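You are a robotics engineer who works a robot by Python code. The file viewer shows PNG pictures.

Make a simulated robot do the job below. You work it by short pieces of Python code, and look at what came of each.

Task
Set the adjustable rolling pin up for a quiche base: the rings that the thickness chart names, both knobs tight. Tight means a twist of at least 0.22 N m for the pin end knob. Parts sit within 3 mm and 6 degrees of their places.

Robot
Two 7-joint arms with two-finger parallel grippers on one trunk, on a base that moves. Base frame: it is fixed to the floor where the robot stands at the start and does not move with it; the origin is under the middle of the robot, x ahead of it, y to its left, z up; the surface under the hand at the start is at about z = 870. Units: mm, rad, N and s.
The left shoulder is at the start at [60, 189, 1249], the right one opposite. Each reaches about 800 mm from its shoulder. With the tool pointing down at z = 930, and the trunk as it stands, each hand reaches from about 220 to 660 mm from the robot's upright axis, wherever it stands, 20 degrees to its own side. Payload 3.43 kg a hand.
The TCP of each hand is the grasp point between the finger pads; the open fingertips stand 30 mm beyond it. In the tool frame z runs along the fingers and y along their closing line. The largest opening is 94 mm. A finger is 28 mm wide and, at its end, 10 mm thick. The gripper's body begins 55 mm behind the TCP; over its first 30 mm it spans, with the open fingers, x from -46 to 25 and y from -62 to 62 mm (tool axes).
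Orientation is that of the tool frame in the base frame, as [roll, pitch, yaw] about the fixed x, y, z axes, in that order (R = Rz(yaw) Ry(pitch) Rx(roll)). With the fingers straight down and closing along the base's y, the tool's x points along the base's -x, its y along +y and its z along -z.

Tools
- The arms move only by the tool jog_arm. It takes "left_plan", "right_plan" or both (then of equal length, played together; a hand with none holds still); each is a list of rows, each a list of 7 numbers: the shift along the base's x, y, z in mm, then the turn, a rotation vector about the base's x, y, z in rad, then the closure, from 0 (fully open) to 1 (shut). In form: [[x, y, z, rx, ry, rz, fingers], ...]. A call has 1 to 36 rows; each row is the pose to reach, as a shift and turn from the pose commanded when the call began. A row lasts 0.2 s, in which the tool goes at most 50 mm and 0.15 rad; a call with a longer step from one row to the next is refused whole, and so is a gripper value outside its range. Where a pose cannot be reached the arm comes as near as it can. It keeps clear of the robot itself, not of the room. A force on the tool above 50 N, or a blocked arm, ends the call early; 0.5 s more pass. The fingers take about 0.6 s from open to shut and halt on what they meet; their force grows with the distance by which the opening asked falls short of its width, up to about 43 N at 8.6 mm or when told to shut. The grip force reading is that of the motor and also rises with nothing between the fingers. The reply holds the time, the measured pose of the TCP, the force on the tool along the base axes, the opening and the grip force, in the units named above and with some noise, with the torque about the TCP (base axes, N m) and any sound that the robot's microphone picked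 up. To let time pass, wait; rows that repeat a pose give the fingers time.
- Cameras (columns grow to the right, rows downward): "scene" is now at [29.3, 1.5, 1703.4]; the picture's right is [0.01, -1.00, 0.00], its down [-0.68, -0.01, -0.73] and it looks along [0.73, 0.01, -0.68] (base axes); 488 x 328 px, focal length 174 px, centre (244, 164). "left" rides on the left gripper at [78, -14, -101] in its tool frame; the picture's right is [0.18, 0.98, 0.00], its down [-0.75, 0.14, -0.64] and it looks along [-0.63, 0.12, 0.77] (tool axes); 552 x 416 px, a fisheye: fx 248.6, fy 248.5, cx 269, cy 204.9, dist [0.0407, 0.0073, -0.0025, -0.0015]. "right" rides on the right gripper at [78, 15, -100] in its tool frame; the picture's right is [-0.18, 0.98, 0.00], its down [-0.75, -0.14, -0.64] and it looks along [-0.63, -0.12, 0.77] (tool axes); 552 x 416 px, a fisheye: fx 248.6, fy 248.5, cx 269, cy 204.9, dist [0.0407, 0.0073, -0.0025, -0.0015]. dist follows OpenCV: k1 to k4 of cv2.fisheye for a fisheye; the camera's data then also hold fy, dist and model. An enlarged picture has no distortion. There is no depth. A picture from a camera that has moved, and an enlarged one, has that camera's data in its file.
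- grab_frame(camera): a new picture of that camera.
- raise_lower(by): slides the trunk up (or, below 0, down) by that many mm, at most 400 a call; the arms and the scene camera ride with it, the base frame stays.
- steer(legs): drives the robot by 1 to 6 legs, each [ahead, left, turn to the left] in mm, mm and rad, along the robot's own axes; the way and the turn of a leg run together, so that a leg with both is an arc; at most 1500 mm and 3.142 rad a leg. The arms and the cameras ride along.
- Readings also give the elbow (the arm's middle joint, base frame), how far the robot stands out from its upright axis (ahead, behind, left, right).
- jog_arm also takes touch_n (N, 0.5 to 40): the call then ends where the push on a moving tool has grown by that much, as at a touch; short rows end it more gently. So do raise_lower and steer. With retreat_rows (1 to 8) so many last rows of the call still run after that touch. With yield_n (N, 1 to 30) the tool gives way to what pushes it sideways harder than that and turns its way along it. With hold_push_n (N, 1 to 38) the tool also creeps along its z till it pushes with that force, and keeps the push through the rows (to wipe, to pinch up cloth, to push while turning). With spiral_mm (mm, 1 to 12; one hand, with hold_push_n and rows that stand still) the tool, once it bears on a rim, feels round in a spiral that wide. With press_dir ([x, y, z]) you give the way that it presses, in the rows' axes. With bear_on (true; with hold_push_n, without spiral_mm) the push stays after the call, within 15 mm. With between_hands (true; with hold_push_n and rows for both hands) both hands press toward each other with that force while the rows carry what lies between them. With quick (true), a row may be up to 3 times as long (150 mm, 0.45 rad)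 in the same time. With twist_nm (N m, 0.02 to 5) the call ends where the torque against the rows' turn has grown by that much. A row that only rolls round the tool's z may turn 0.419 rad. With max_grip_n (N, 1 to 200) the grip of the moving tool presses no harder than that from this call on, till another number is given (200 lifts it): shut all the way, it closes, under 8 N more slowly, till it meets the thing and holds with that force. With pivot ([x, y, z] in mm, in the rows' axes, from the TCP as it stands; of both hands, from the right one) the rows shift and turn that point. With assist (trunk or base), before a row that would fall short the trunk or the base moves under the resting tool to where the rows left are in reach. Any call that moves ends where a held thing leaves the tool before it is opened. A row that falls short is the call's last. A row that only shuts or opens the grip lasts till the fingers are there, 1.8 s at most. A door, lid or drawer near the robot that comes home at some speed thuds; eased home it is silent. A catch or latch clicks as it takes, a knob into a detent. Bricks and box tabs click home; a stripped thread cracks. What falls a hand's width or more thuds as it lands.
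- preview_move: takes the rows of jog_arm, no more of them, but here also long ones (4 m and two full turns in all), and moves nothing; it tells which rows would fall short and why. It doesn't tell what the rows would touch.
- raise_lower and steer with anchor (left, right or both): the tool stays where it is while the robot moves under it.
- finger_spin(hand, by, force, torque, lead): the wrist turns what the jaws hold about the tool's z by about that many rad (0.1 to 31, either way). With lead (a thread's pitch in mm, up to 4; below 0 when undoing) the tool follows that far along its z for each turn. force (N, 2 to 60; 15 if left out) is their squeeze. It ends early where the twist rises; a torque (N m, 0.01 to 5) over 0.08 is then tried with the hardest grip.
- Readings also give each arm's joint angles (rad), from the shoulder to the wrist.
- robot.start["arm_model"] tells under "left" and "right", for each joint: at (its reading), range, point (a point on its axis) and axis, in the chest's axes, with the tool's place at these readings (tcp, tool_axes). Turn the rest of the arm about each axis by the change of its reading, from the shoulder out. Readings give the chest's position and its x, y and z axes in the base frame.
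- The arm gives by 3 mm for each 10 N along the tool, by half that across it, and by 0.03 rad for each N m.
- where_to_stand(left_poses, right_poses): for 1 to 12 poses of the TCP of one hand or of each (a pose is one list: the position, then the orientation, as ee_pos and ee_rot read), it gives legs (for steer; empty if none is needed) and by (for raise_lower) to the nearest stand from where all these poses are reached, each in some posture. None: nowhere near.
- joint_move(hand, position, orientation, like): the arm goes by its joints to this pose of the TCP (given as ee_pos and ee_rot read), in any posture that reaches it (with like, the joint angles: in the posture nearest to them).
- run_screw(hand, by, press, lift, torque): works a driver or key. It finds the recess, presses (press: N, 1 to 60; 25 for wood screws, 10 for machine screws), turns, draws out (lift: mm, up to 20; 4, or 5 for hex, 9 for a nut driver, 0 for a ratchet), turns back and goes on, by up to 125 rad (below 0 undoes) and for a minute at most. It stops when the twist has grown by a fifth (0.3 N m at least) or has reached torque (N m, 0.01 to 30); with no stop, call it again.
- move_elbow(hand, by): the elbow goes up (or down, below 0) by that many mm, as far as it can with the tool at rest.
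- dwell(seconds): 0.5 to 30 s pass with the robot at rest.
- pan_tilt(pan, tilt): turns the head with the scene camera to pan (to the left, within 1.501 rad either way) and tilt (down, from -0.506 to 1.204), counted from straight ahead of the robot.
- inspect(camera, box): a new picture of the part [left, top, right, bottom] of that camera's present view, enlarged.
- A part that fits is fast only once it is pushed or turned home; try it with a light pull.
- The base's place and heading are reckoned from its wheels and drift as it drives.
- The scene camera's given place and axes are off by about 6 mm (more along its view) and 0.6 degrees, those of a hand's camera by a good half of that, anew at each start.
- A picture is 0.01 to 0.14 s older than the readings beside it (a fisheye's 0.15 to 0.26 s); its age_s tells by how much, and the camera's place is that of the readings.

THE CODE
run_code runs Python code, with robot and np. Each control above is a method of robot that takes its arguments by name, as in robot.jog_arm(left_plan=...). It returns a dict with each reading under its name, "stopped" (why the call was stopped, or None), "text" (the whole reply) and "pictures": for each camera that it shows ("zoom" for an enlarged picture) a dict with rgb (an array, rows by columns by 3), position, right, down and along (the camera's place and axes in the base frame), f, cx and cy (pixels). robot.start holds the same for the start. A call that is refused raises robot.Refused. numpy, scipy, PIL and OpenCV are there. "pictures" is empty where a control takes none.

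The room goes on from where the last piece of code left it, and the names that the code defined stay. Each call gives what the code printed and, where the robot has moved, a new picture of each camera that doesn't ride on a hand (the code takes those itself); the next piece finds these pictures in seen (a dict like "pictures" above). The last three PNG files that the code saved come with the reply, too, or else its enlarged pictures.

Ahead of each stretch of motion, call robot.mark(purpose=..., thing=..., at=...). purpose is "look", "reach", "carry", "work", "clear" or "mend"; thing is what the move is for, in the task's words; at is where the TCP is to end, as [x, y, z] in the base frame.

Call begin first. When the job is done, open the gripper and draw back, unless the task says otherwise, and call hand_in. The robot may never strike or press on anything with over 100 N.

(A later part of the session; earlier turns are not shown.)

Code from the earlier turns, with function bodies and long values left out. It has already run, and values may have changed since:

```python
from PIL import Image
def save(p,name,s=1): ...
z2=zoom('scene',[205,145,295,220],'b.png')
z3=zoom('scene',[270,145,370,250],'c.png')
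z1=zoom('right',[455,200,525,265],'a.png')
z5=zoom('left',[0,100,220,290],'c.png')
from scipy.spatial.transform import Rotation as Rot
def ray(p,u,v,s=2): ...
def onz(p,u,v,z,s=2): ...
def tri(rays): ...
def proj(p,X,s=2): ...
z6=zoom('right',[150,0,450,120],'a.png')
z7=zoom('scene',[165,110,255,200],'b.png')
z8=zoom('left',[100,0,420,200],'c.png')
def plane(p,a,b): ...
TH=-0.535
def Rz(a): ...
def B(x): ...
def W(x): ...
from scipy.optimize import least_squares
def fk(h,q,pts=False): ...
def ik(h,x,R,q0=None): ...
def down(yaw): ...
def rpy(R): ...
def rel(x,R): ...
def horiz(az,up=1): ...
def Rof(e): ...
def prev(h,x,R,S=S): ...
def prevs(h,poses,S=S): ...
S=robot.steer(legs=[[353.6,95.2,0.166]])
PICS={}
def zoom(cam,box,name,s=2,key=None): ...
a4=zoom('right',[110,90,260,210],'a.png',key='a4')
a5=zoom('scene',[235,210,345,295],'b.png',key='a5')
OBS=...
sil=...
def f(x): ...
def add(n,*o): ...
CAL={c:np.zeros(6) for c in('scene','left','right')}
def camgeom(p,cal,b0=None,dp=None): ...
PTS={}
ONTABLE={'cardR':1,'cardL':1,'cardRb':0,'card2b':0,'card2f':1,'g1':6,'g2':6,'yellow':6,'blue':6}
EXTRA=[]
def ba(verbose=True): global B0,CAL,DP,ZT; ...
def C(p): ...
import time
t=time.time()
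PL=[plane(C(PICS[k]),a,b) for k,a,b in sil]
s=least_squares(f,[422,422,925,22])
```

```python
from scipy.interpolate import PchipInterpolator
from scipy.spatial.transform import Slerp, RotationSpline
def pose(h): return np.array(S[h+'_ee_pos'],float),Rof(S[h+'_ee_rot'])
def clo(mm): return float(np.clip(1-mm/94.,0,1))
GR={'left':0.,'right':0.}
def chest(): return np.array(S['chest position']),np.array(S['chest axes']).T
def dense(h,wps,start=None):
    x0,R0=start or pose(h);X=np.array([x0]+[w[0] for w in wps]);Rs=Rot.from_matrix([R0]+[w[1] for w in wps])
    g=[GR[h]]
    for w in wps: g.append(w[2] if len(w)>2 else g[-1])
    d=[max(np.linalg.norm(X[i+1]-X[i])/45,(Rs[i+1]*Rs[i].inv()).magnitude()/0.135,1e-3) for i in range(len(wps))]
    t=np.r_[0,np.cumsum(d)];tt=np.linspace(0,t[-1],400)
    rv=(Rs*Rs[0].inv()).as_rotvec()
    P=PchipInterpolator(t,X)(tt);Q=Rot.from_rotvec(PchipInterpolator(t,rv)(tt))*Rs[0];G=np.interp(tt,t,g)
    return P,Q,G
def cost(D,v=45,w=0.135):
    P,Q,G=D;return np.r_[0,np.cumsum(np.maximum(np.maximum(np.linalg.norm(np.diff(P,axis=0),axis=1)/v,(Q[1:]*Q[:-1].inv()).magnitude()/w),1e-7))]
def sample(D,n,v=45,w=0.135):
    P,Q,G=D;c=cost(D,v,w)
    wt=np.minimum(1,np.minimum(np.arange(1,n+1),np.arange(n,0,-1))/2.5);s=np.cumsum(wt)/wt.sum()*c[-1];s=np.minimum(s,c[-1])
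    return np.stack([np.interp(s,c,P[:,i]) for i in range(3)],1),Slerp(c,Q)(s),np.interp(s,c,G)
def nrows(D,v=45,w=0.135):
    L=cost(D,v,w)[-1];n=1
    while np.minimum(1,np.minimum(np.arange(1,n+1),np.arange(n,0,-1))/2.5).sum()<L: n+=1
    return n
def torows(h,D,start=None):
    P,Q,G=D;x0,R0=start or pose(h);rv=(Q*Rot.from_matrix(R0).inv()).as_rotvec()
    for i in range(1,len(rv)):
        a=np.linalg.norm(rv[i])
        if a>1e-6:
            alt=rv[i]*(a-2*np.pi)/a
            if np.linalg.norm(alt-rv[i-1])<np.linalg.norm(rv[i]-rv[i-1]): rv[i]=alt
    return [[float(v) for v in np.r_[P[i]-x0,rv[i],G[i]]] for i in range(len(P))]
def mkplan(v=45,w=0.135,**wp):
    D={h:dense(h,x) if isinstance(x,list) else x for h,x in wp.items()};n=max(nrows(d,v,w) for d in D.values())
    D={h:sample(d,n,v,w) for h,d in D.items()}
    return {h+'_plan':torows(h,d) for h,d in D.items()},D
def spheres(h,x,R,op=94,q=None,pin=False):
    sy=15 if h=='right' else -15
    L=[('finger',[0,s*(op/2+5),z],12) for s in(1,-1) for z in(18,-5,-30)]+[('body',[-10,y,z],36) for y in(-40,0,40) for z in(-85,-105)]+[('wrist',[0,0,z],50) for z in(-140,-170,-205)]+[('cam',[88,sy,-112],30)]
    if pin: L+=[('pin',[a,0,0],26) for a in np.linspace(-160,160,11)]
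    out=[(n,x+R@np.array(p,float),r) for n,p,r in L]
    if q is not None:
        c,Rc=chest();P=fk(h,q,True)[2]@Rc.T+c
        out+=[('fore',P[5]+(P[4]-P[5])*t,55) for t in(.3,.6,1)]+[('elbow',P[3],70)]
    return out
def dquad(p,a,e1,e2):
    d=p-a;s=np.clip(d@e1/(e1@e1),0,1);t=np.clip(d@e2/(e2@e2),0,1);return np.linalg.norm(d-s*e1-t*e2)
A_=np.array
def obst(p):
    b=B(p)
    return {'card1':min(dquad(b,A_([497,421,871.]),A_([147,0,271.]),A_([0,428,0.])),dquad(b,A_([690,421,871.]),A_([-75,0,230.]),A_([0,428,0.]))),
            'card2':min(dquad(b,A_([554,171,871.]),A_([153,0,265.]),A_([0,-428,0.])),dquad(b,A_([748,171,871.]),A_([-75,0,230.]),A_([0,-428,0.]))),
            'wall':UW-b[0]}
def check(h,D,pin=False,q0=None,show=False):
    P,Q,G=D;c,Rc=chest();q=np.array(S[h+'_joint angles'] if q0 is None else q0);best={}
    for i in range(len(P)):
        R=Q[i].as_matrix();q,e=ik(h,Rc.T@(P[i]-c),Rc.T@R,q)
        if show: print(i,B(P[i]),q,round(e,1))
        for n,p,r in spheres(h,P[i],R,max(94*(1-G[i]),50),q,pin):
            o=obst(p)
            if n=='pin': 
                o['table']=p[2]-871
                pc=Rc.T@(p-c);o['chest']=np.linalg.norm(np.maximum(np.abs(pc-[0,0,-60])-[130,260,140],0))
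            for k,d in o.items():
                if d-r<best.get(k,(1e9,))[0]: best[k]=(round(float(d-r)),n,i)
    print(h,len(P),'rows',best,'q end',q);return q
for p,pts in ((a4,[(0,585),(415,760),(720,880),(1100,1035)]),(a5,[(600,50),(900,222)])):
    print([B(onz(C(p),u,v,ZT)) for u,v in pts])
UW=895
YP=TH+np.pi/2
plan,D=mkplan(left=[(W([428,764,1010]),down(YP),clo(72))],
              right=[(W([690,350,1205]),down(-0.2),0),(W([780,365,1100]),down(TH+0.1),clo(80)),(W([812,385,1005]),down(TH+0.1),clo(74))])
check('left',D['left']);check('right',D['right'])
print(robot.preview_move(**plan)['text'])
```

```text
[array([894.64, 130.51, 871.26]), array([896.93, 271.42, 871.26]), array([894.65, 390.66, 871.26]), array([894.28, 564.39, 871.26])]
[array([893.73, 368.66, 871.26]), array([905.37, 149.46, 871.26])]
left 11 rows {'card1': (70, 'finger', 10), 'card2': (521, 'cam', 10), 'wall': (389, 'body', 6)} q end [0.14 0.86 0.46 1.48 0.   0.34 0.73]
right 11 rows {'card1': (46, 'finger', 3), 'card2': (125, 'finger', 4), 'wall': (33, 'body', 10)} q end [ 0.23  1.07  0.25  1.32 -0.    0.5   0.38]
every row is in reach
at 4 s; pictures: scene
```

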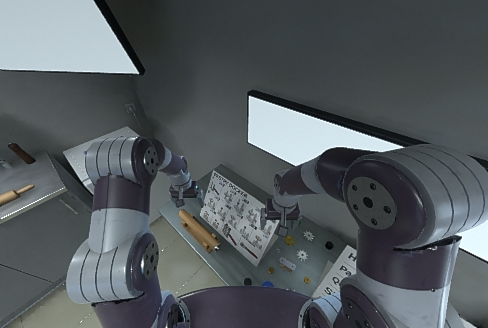

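```python
b1=zoom('right',[440,150,552,330],'a.png')
b2=zoom('scene',[250,150,350,240],'b.png')
b3=zoom('left',[0,230,110,400],'c.png')
```

```text
at 4 s; pictures: a.png, b.png, c.png
```

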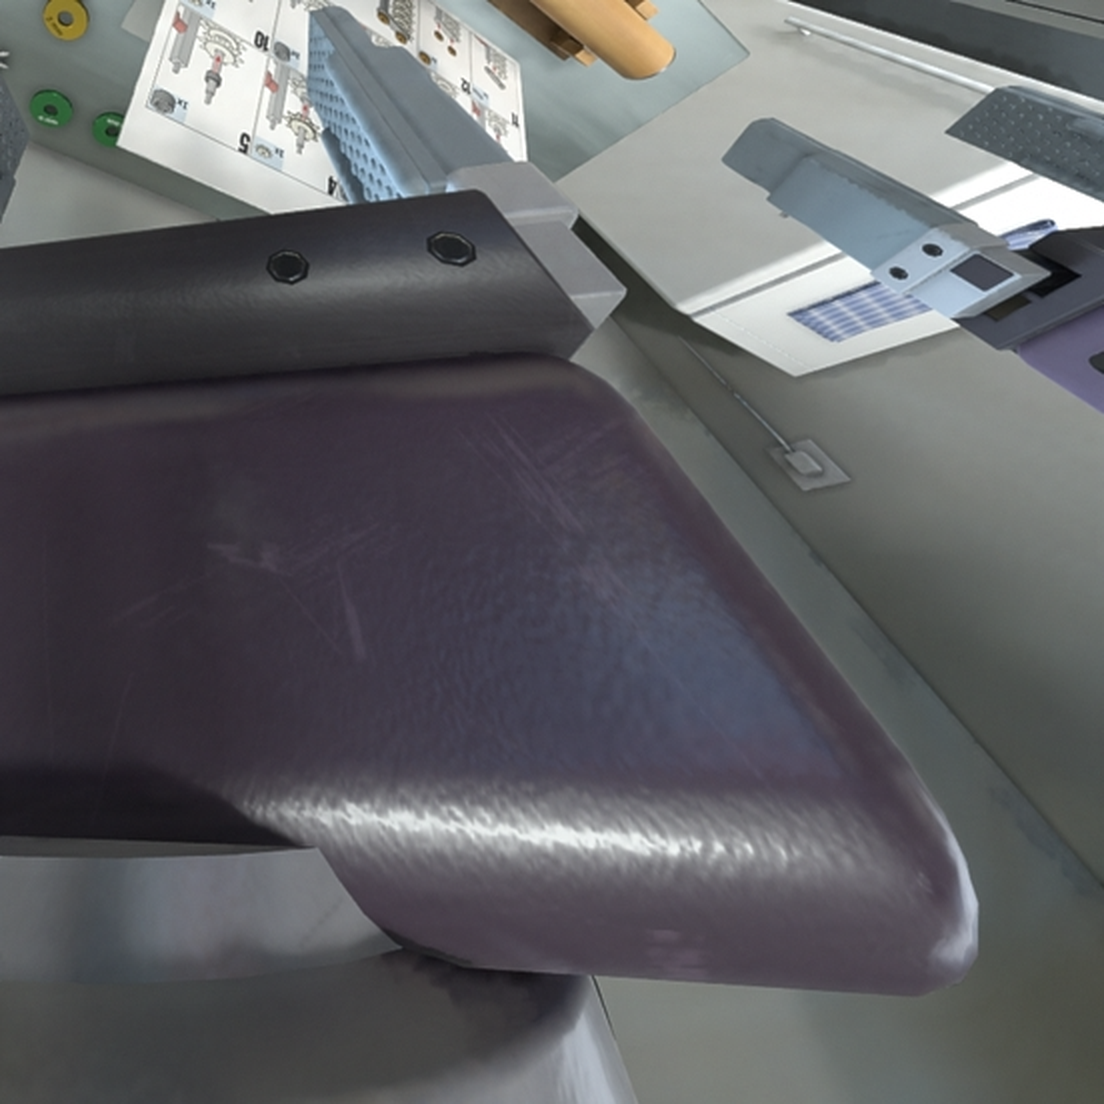

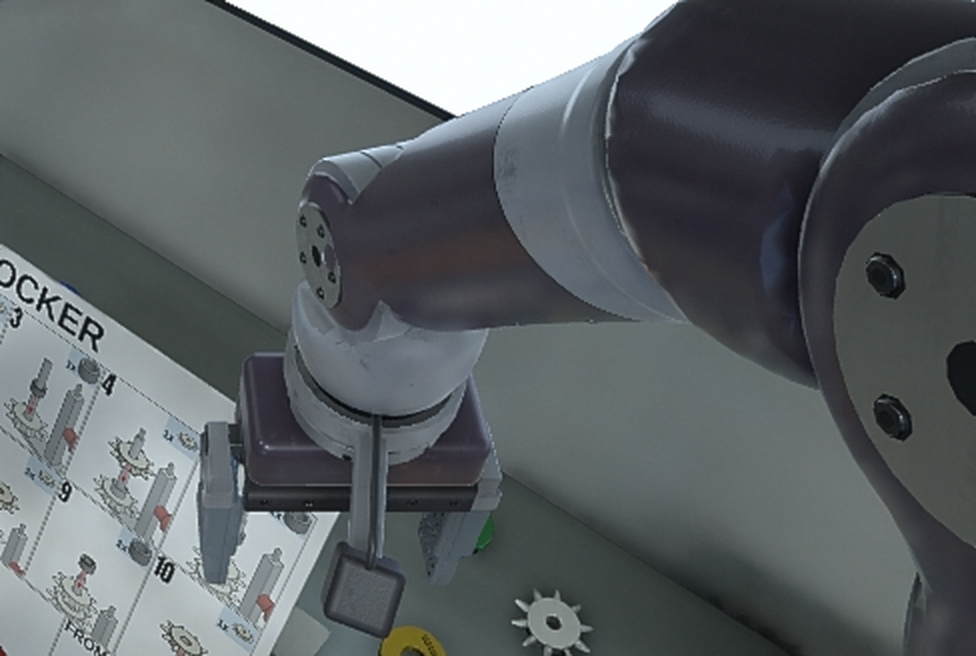

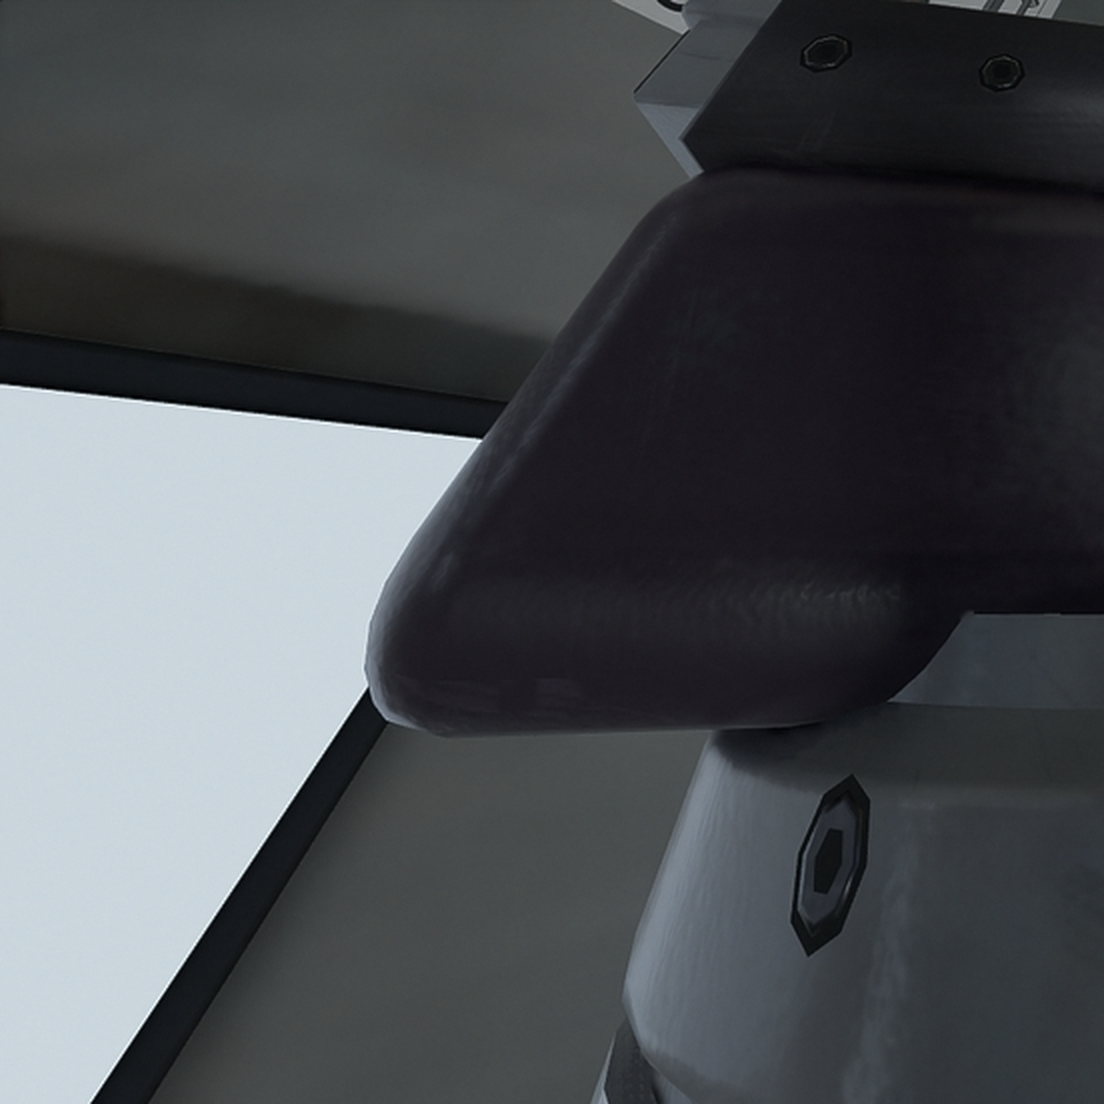

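```python
o,d=ray(C(b2),330,60);o=B(o);d=B(d);print('panel low edge',o+d*(895-o[0])/d[0],o+d*(865-o[0])/d[0])
def go(plan,verbose=True,**kw):
    global S
    S=robot.jog_arm(**plan,**kw)
    for h in GR:
        if h+'_plan' in plan: GR[h]=plan[h+'_plan'][-1][6]
    if verbose: rep()
    return S
def rep():
    print('stopped:',S['stopped'],'t',S['clock'],'chest',S['chest position'])
    for h in GR: print(' ',h,A_(S[h+'_ee_pos']),'B',B(S[h+'_ee_pos']),list(S[h+'_ee_rot']),'F',A_(S[h+'_force']),'T',A_(S[h+'_torque']),'op',S[h+'_opening'],S[h+'_grip_force'],'q',A_(S[h+'_joint angles']))
    for k in S:
        if k not in robot.start: print('  *',k,S[k])
plan,D=mkplan(left=[(W([428,764,1010]),down(YP),clo(72))],
              right=[(W([690,350,1205]),down(-0.2),0),(W([775,365,1100]),down(TH+0.05),clo(82)),(W([810,387,1000]),down(TH),clo(76))])
robot.mark(purpose='reach',thing='rolling pin and 4 mm ring',at=[float(v) for v in W([428,764,1010])])
go(plan)
c1=zoom('left',[130,0,420,260],'a.png',key='c1')
c2=zoom('right',[130,0,420,230],'b.png',key='c2')
c3=zoom('scene',[235,200,345,295],'c.png',key='c3')
```

```text
panel low edge [ 895.    600.93 1198.29] [ 865.    586.5  1226.54]
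stopped: None t 7.7 chest [348.1, 122.8, 1347.9]
  left [ 760.   438.4 1008.6] B [ 430.29  764.62 1008.6 ] [-3.141, -0.001, -2.109] F [ 0.  -0.7  0.3] T [ 0.   -0.02  0.  ] op 73.2 0.0 q [0.14 0.85 0.47 1.48 0.01 0.34 0.72]
  right [ 894.5  -78.5 1001.1] B [ 809.53  388.52 1001.1 ] [-3.141, 0.003, 2.605] F [-0.2 -0.6  0.5] T [-0.01  0.    0.02] op 76.7 0.1 q [ 0.22  1.05  0.29  1.31 -0.01  0.48  0.49]
  * left joints allow a turn about the tool's z of [3.665, -2.269]
  * right joints allow a turn about the tool's z of [2.443, -3.491]
at 8 s; pictures: scene, a.png, b.png, c.png
```

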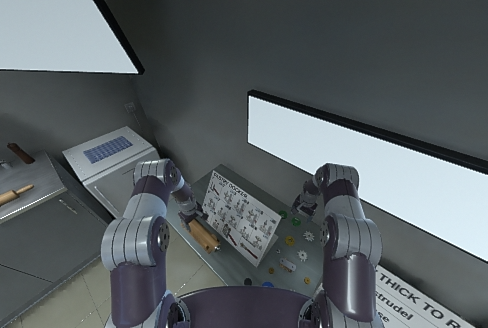

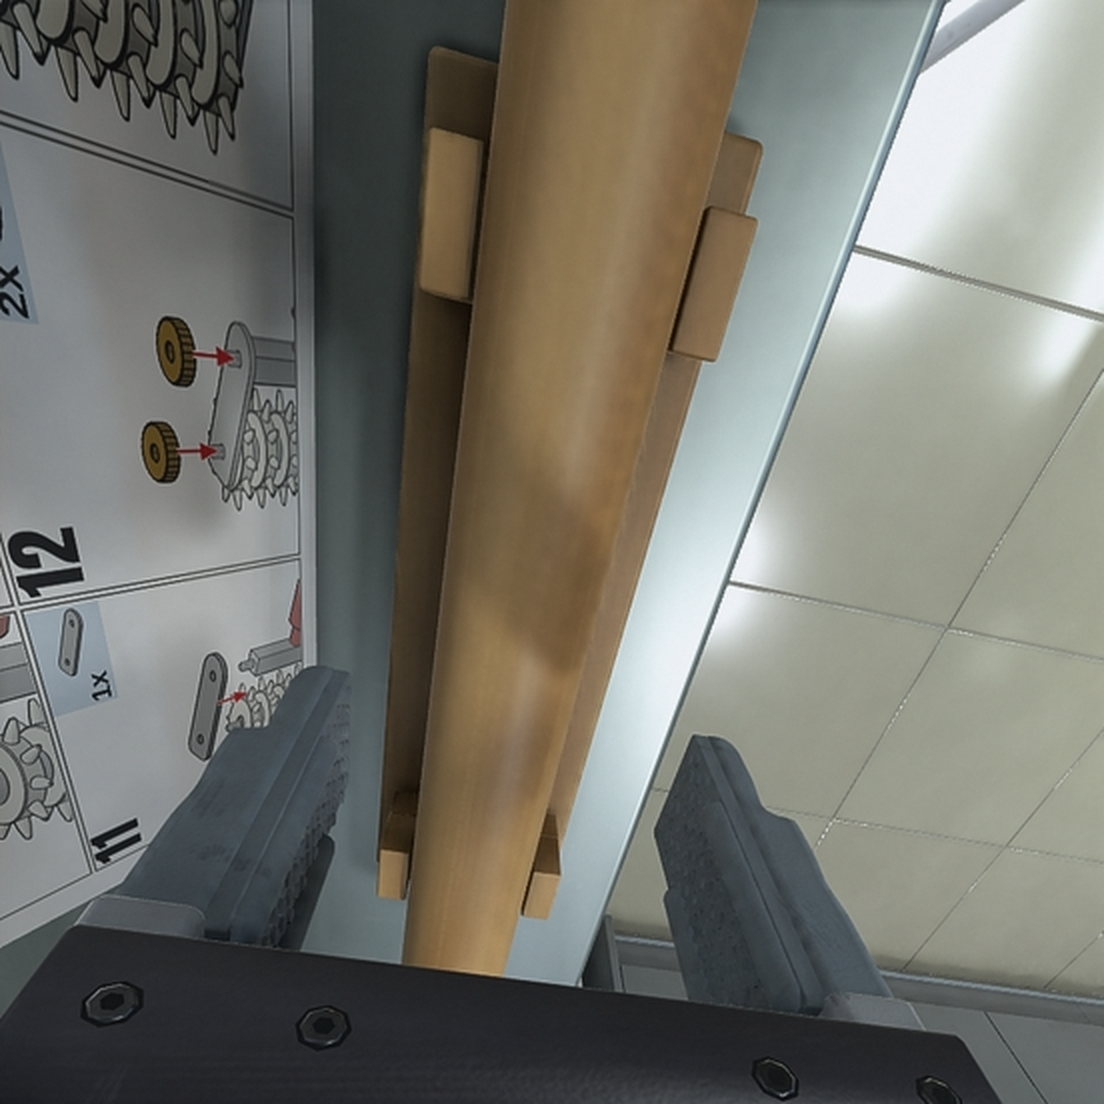

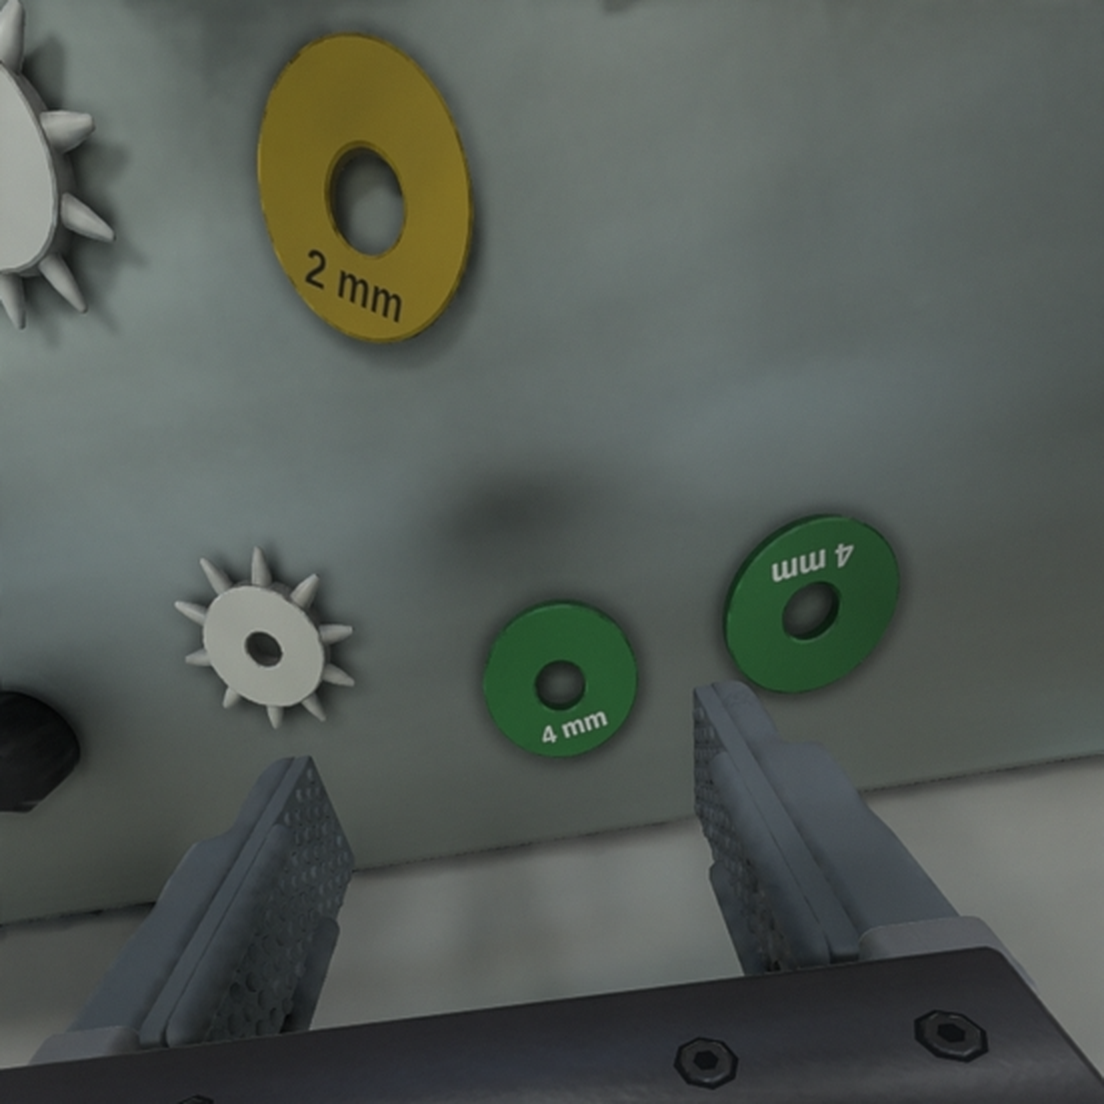

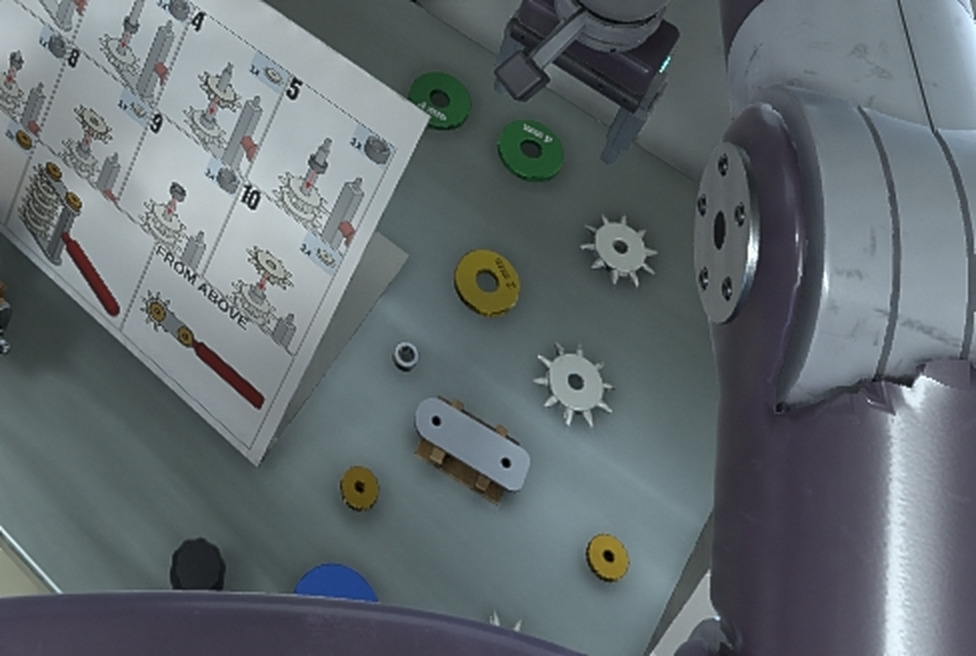

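```python
from PIL import ImageDraw
def draw(p,name,polys=(),pts=(),s=2,cal=True):
    q=C(p) if cal else p
    im=Image.fromarray(np.asarray(p['rgb']).astype(np.uint8));im=im.resize((im.width*s,im.height*s),Image.LANCZOS);d=ImageDraw.Draw(im)
    for P in polys: d.line([tuple(x) for x in proj(q,P,s)],fill=(255,0,0),width=1)
    for P in pts:
        for u,v in proj(q,P,s): d.ellipse([u-1.5,v-1.5,u+1.5,v+1.5],fill=(255,0,255))
    im.save(name)
def T2W(h,P,St=None):
    St=St or S;return np.atleast_2d(P)@Rof(St[h+'_ee_rot']).T+St[h+'_ee_pos']
def W2T(h,P,St=None):
    St=St or S;return (np.array(P)-St[h+'_ee_pos'])@Rof(St[h+'_ee_rot'])
def fing(h,St=None):
    St=St or S;o=St[h+'_opening']/2
    return [T2W(h,[[14,s*o,0],[14,s*o,30],[-14,s*o,30],[-14,s*o,0]],St) for s in(1,-1)]
c4=zoom('right',[165,100,365,230],None,key='c4');draw(c4,'a.png',fing('right'))
c5=zoom('left',[165,110,365,240],None,key='c5');draw(c5,'b.png',fing('left'))
c6=zoom('right',[40,0,250,190],'c.png',key='c6')
```

```text
at 8 s; pictures: a.png, b.png, c.png
```

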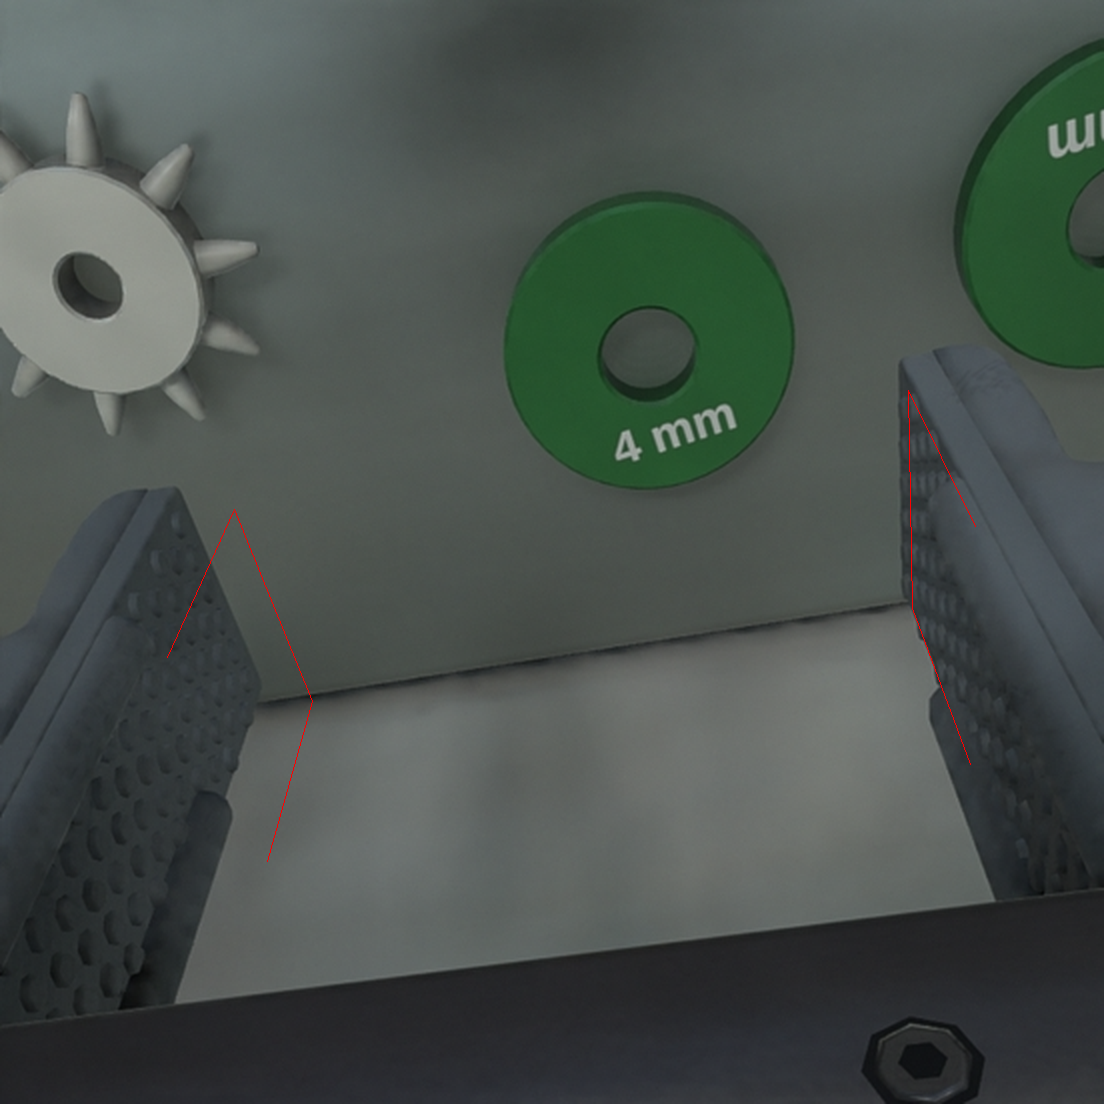

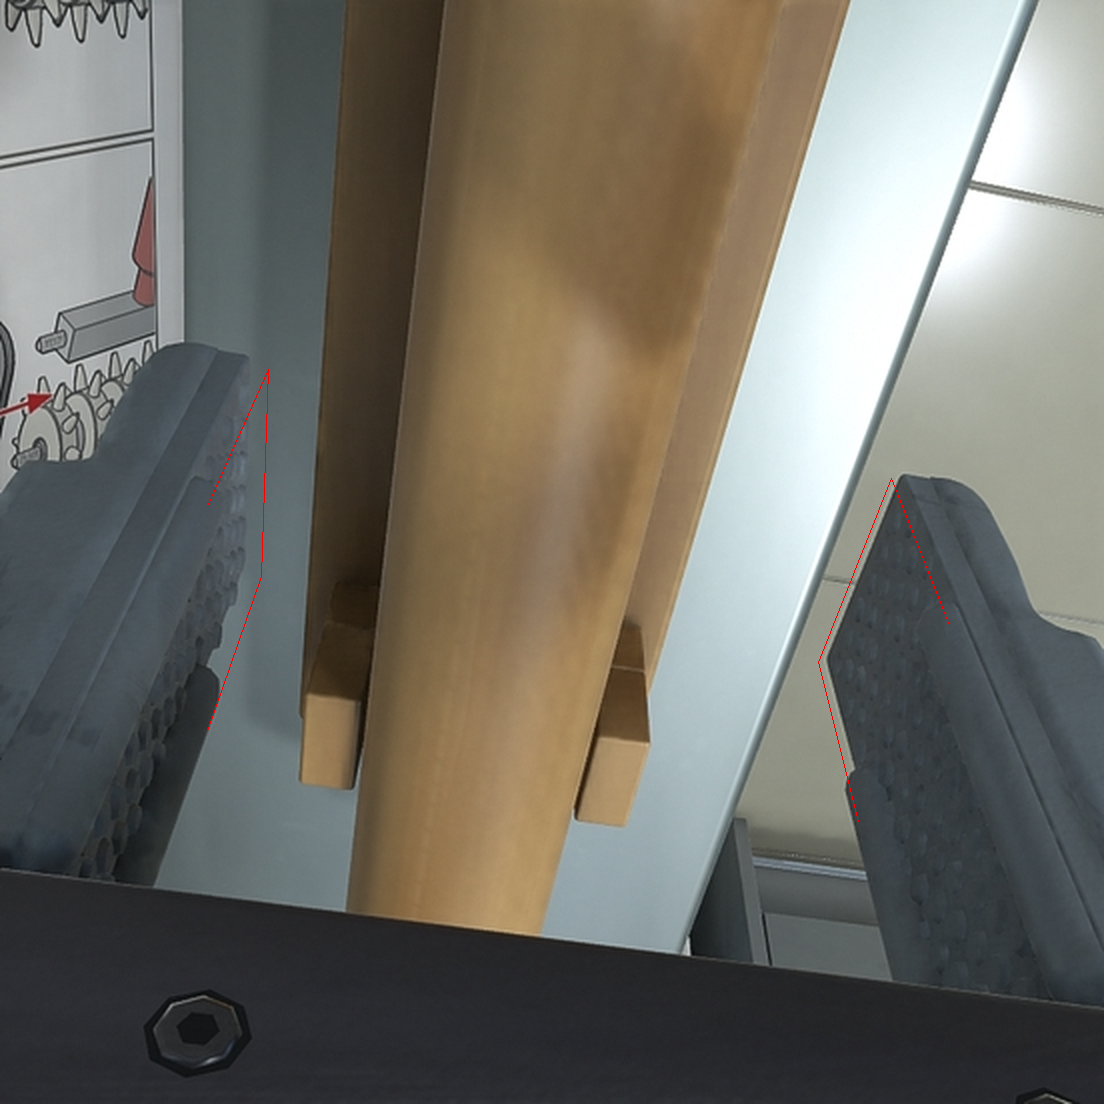

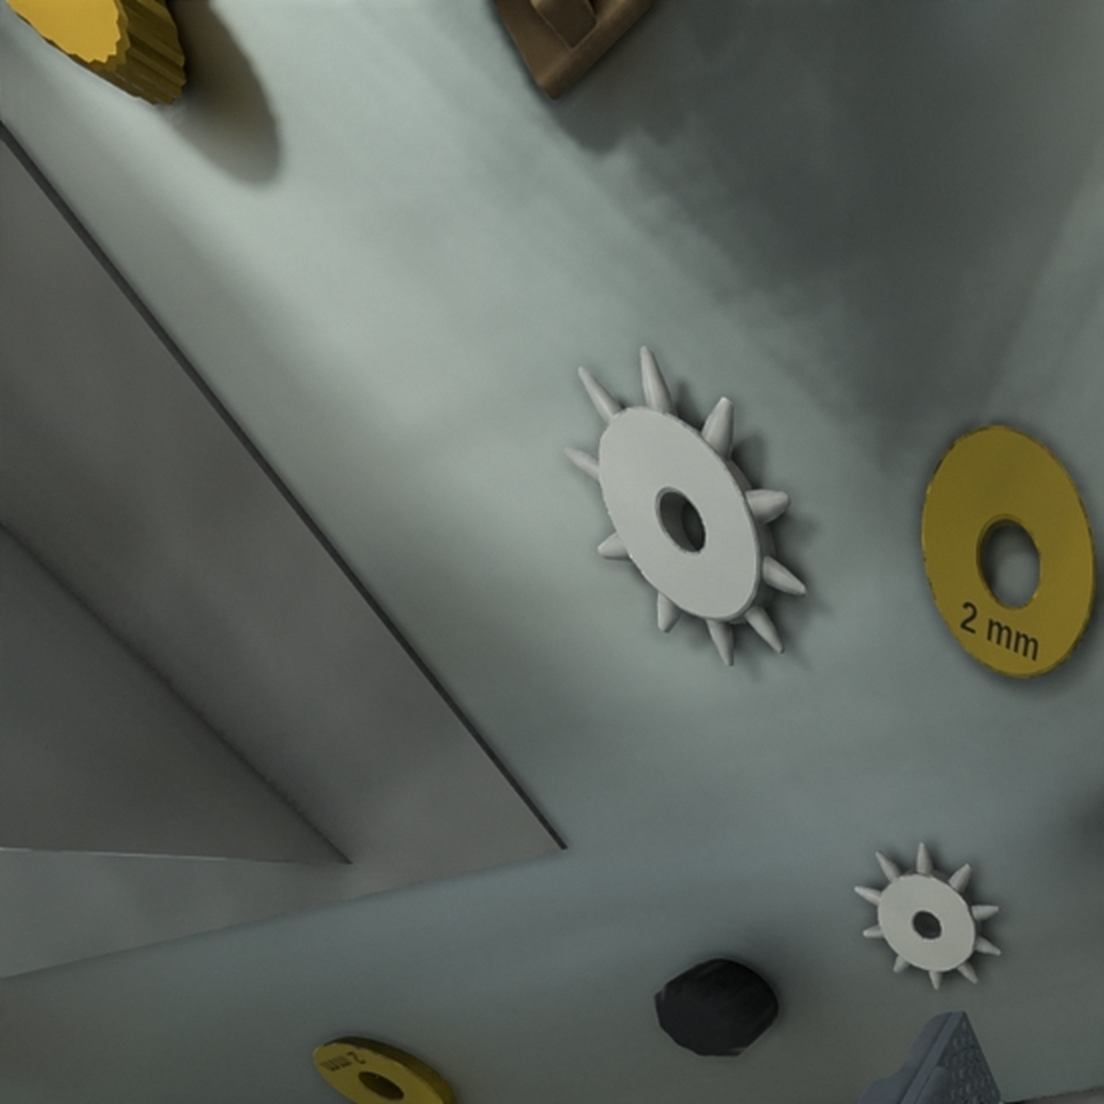

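```python
add('g2',('c4',648,354),('c3',531,148));add('g1',('c2',811,613),('c3',439,99))
add('star3',('c4',88,286),('c3',620,246));add('star2',('c6',682,519),('c3',576,381));add('yellow',('c2',365,199),('c3',487,280))
add('card2b',('c6',567,849));add('hole1',('c3',436,421));add('hole2',('c3',506,462));add('brass1',('c3',359,487));add('brass2',('c3',609,556))
add('cardR',('c3',257,465));add('cardRb',('c3',409,256));add('cardTR',('c3',430,118))
add('post_nf_near',('c1',757,218));add('post_nf_far',('c1',717,362));add('post_nb_far',('c1',419,289));add('post_ff_far',('c5',627,826));add('post_fb_far',('c5',300,783))
add('base_nf',('c1',763,142));add('base_nb',('c1',430,45))
FO=[('c4','right',{(14,1):(901,360),(-14,1):(903,592),(14,-1):(177,487),(-14,-1):(261,685)}),
    ('c5','left',{(14,-1):(248,355),(-14,-1):(244,562),(14,1):(901,476),(-14,1):(828,657)})]
def fres(cal,X=None,zt=None,raw=False):
    out=[]
    for k,h,ob in FO:
        p=PICS[k];o,Rc=camgeom(p,cal);St=p['S'];Rt=Rof(St[h+'_ee_rot']);ot=(o-St[h+'_ee_pos'])@Rt;E={}
        for (x,s),(u,v) in ob.items():
            d=Rt.T@Rc@[((u+.5)/2-.5-p['cx'])/p['f'],((v+.5)/2-.5-p['cy'])/p['f'],1];P=ot+d*(30-ot[2])/d[2]
            E[x,s]=P[:2]-[x,s*St[h+'_opening']/2]
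        if raw: print(k,E)
        m=np.mean(list(E.values()),0)
        out+=[m[0]/0.5,m[1]/0.3,sum(E[k][1]*k[1] for k in E)/4/0.8,sum(E[k][0]*k[1] for k in E)/4/0.3]
    return np.array(out)
EXTRA[:]=[fres]
ba();fres(CAL,raw=True)
sil2=sil+[('c1',(505,0),(402,962)),('c1',(757,0),(506,973))]
PL=[plane(C(PICS[k]),a,b) for k,a,b in sil2]
s=least_squares(f,[422,422,925,22]);print(s.x,s.fun)
```

```text
scene [ 4.87  6.57 10.65  1.02  1.05  8.73] +- [1.92 1.86 1.38 2.03 1.98 1.8 ]
left [ 1.17 -1.81  4.56 -0.49  4.8  -4.  ] +- [0.45 0.56 1.14 2.29 1.93 1.77]
right [ 3.69  3.84 13.48 -2.56  0.12 -2.94] +- [0.39 0.55 1.06 1.8  1.49 1.57]
base [-2.07 -1.14 -3.27] table 869.4 +- 1.4 cost 61.53285142528844
cardL [864.73 478.44 871.6 ] [499.98 852.46 871.6 ] [0.89 0.85 1.5 ]
base_nf [668.4  357.27 876.75] [392.85 648.13 876.75] [0.6  0.63 1.46]
base_ff [793.63 566.5  871.05] [393.91 891.97 871.05] [1.79 2.18 4.79]
base_nb [736.12 317.25 876.57] [471.51 648.22 876.57] [0.6  0.59 1.53]
post_nf_near [681.67 369.77 917.07] [397.9  665.64 917.07] [0.58 0.6  1.4 ]
post_nf_far [693.48 389.96 917.94] [397.76 689.03 917.94] [0.59 0.62 1.35]
post_ff_far [785.51 544.68 918.71] [398.05 869.06 918.71] [0.79 0.93 1.46]
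post_nb_far [751.57 355.85 918.84] [465.12 689.31 918.84] [0.6  0.57 1.37]
post_fb_far [843.79 511.11 918.75] [465.3  869.89 918.75] [0.86 0.88 1.48]
studtip [676.76 295.92 916.18] [431.32 599.6  916.18] [0.57 0.6  1.35]
star2 [ 738.69 -101.23  877.43] [687.08 289.52 877.43] [0.68 0.58 1.36]
star3 [ 844.44 -142.45  877.89] [799.07 307.98 877.89] [0.73 0.71 1.54]
yellow [801.37 -41.13 875.89] [710.36 373.18 875.89] [0.64 0.51 1.4 ]
hole1 [693.45  -3.23 884.53] [598.2  350.77 884.53] [0.68 0.57 2.03]
hole2 [675.41 -49.87 883.9 ] [606.46 301.45 883.9 ] [0.71 0.66 1.61]
brass1 [645.58  46.3  878.4 ] [531.76 368.97 878.4 ] [0.65 0.57 1.96]
brass2 [ 633.16 -114.42  878.78] [603.02 224.37 878.78] [0.71 0.75 1.57]
cardR [648.73 115.23 870.93] [499.33 429.88 870.93] [0.6  0.57 1.62]
cardRb [813.98  16.91 869.43] [691.62 429.55 869.43] [0.82 0.55 1.68]
card2b [ 737.49 -225.75  869.23] [749.54 181.8  869.23] [0.8  0.81 1.46]
star1 [564.35 -46.87 875.13] [509.39 247.41 875.13] [0.66 0.68 1.45]
blue [571.29  56.57 874.22] [462.62 339.94 874.22] [0.6  0.62 1.5 ]
g1 [951.39  -4.71 875.55] [820.85 481.   875.55] [0.99 0.56 1.65]
g2 [917.52 -78.63 875.38] [829.4  400.14 875.38] [0.86 0.62 1.68]
card2f [ 573.27 -126.66  869.59] [557.74 183.31 869.59] [0.73 0.79 1.5 ]
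screw [454.45 -98.04 871.35] [440.94 147.35 871.35] [0.9  1.14 1.66]
cardTR [ 773.99   37.75 1136.17] [ 646.59  427.08 1136.17] [1.83 0.56 2.45]
card2T [ 702.89 -206.58 1129.75] [ 710.    180.65 1129.75] [1.7  1.39 2.54]
  outlier a2 studtip [2.82 3.46]
c4 {(14, 1): array([-0.91,  0.26]), (-14, 1): array([-0.39,  0.03]), (14, -1): array([-0.81, -0.04]), (-14, -1): array([ 0.49, -0.19])}
c5 {(14, -1): array([-0.51,  0.02]), (-14, -1): array([1.09, 0.19]), (14, 1): array([-1.01,  0.13]), (-14, 1): array([0.74, 0.16])}
[431.84 431.13 919.42  21.7 ] [-0.51 -0.07  0.3  -0.75  0.56  0.05  0.36 -0.1   0.48 -1.24  0.35  0.09  0.31  0.76 -0.56 -0.02]
at 8 s; pictures: none, as the robot has not moved
```

```python
f0={k:p['f'] for k,p in PICS.items()}
for sc in (0.99,1.01,1.0):
    for k,p in PICS.items():
        if p['cam']=='right': p['f']=f0[k]*sc
    print(sc);ba(False)
def circ(c,r,n=(0,0,1),N=72):
    n=A_(n,float);n/=np.linalg.norm(n);a=np.cross(n,[1,0,0] if abs(n[0])<.9 else [0,1,0]);a/=np.linalg.norm(a);b=np.cross(n,a);t=np.linspace(0,2*np.pi,N+1)
    return A_(c)+r*(np.outer(np.cos(t),a)+np.outer(np.sin(t),b))
g=PTS['g2']
c7=zoom('right',[245,120,325,200],None,key='c7')
draw(c7,'a.png',[circ(g,26),circ(g-[0,0,6],26),circ(g,8.5),circ(g-[0,0,6],8.5)])
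c8=zoom('left',[200,0,400,80],'b.png',key='c8')
c9=zoom('scene',[370,255,488,328],'c.png')
```

```text
0.99
scene [ 3.82  5.05  9.68 -0.47  2.1   8.42] +- [1.92 1.85 1.42 2.01 1.99 1.83]
left [ 1.16 -2.05  5.52 -0.5   5.4  -3.68] +- [0.46 0.57 1.18 2.31 1.97 1.8 ]
right [ 3.75  3.76 17.11 -2.02 -0.83 -3.33] +- [0.4  0.61 1.1  1.81 1.52 1.63]
base [-3.   -0.99 -4.36] table 867.7 +- 1.5 cost 68.14034929932811
  outlier a2 studtip [2.93 3.11]
  outlier a3 post_nf_far [2.69 1.57]
1.01
scene [ 5.88  8.05 11.65  2.51  0.05  9.11] +- [1.93 1.88 1.37 2.06 1.99 1.8 ]
left [ 1.19 -1.56  3.49 -0.62  4.17 -4.28] +- [0.45 0.56 1.14 2.29 1.93 1.76]
right [ 3.61  3.95  9.82 -3.08  1.22 -2.41] +- [0.4  0.52 1.06 1.8  1.48 1.55]
base [-1.15 -1.2  -2.24] table 871.1 +- 1.4 cost 64.26226951092133
  outlier a2 studtip [2.71 3.82]
1.0
scene [ 4.87  6.57 10.65  1.02  1.05  8.73] +- [1.92 1.86 1.38 2.03 1.98 1.8 ]
left [ 1.17 -1.81  4.56 -0.49  4.8  -4.  ] +- [0.45 0.56 1.14 2.29 1.93 1.77]
right [ 3.69  3.84 13.48 -2.56  0.12 -2.94] +- [0.39 0.55 1.06 1.8  1.49 1.57]
base [-2.07 -1.14 -3.27] table 869.4 +- 1.4 cost 61.53285142163105
  outlier a2 studtip [2.82 3.46]
at 8 s; pictures: a.png, b.png, c.png
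```

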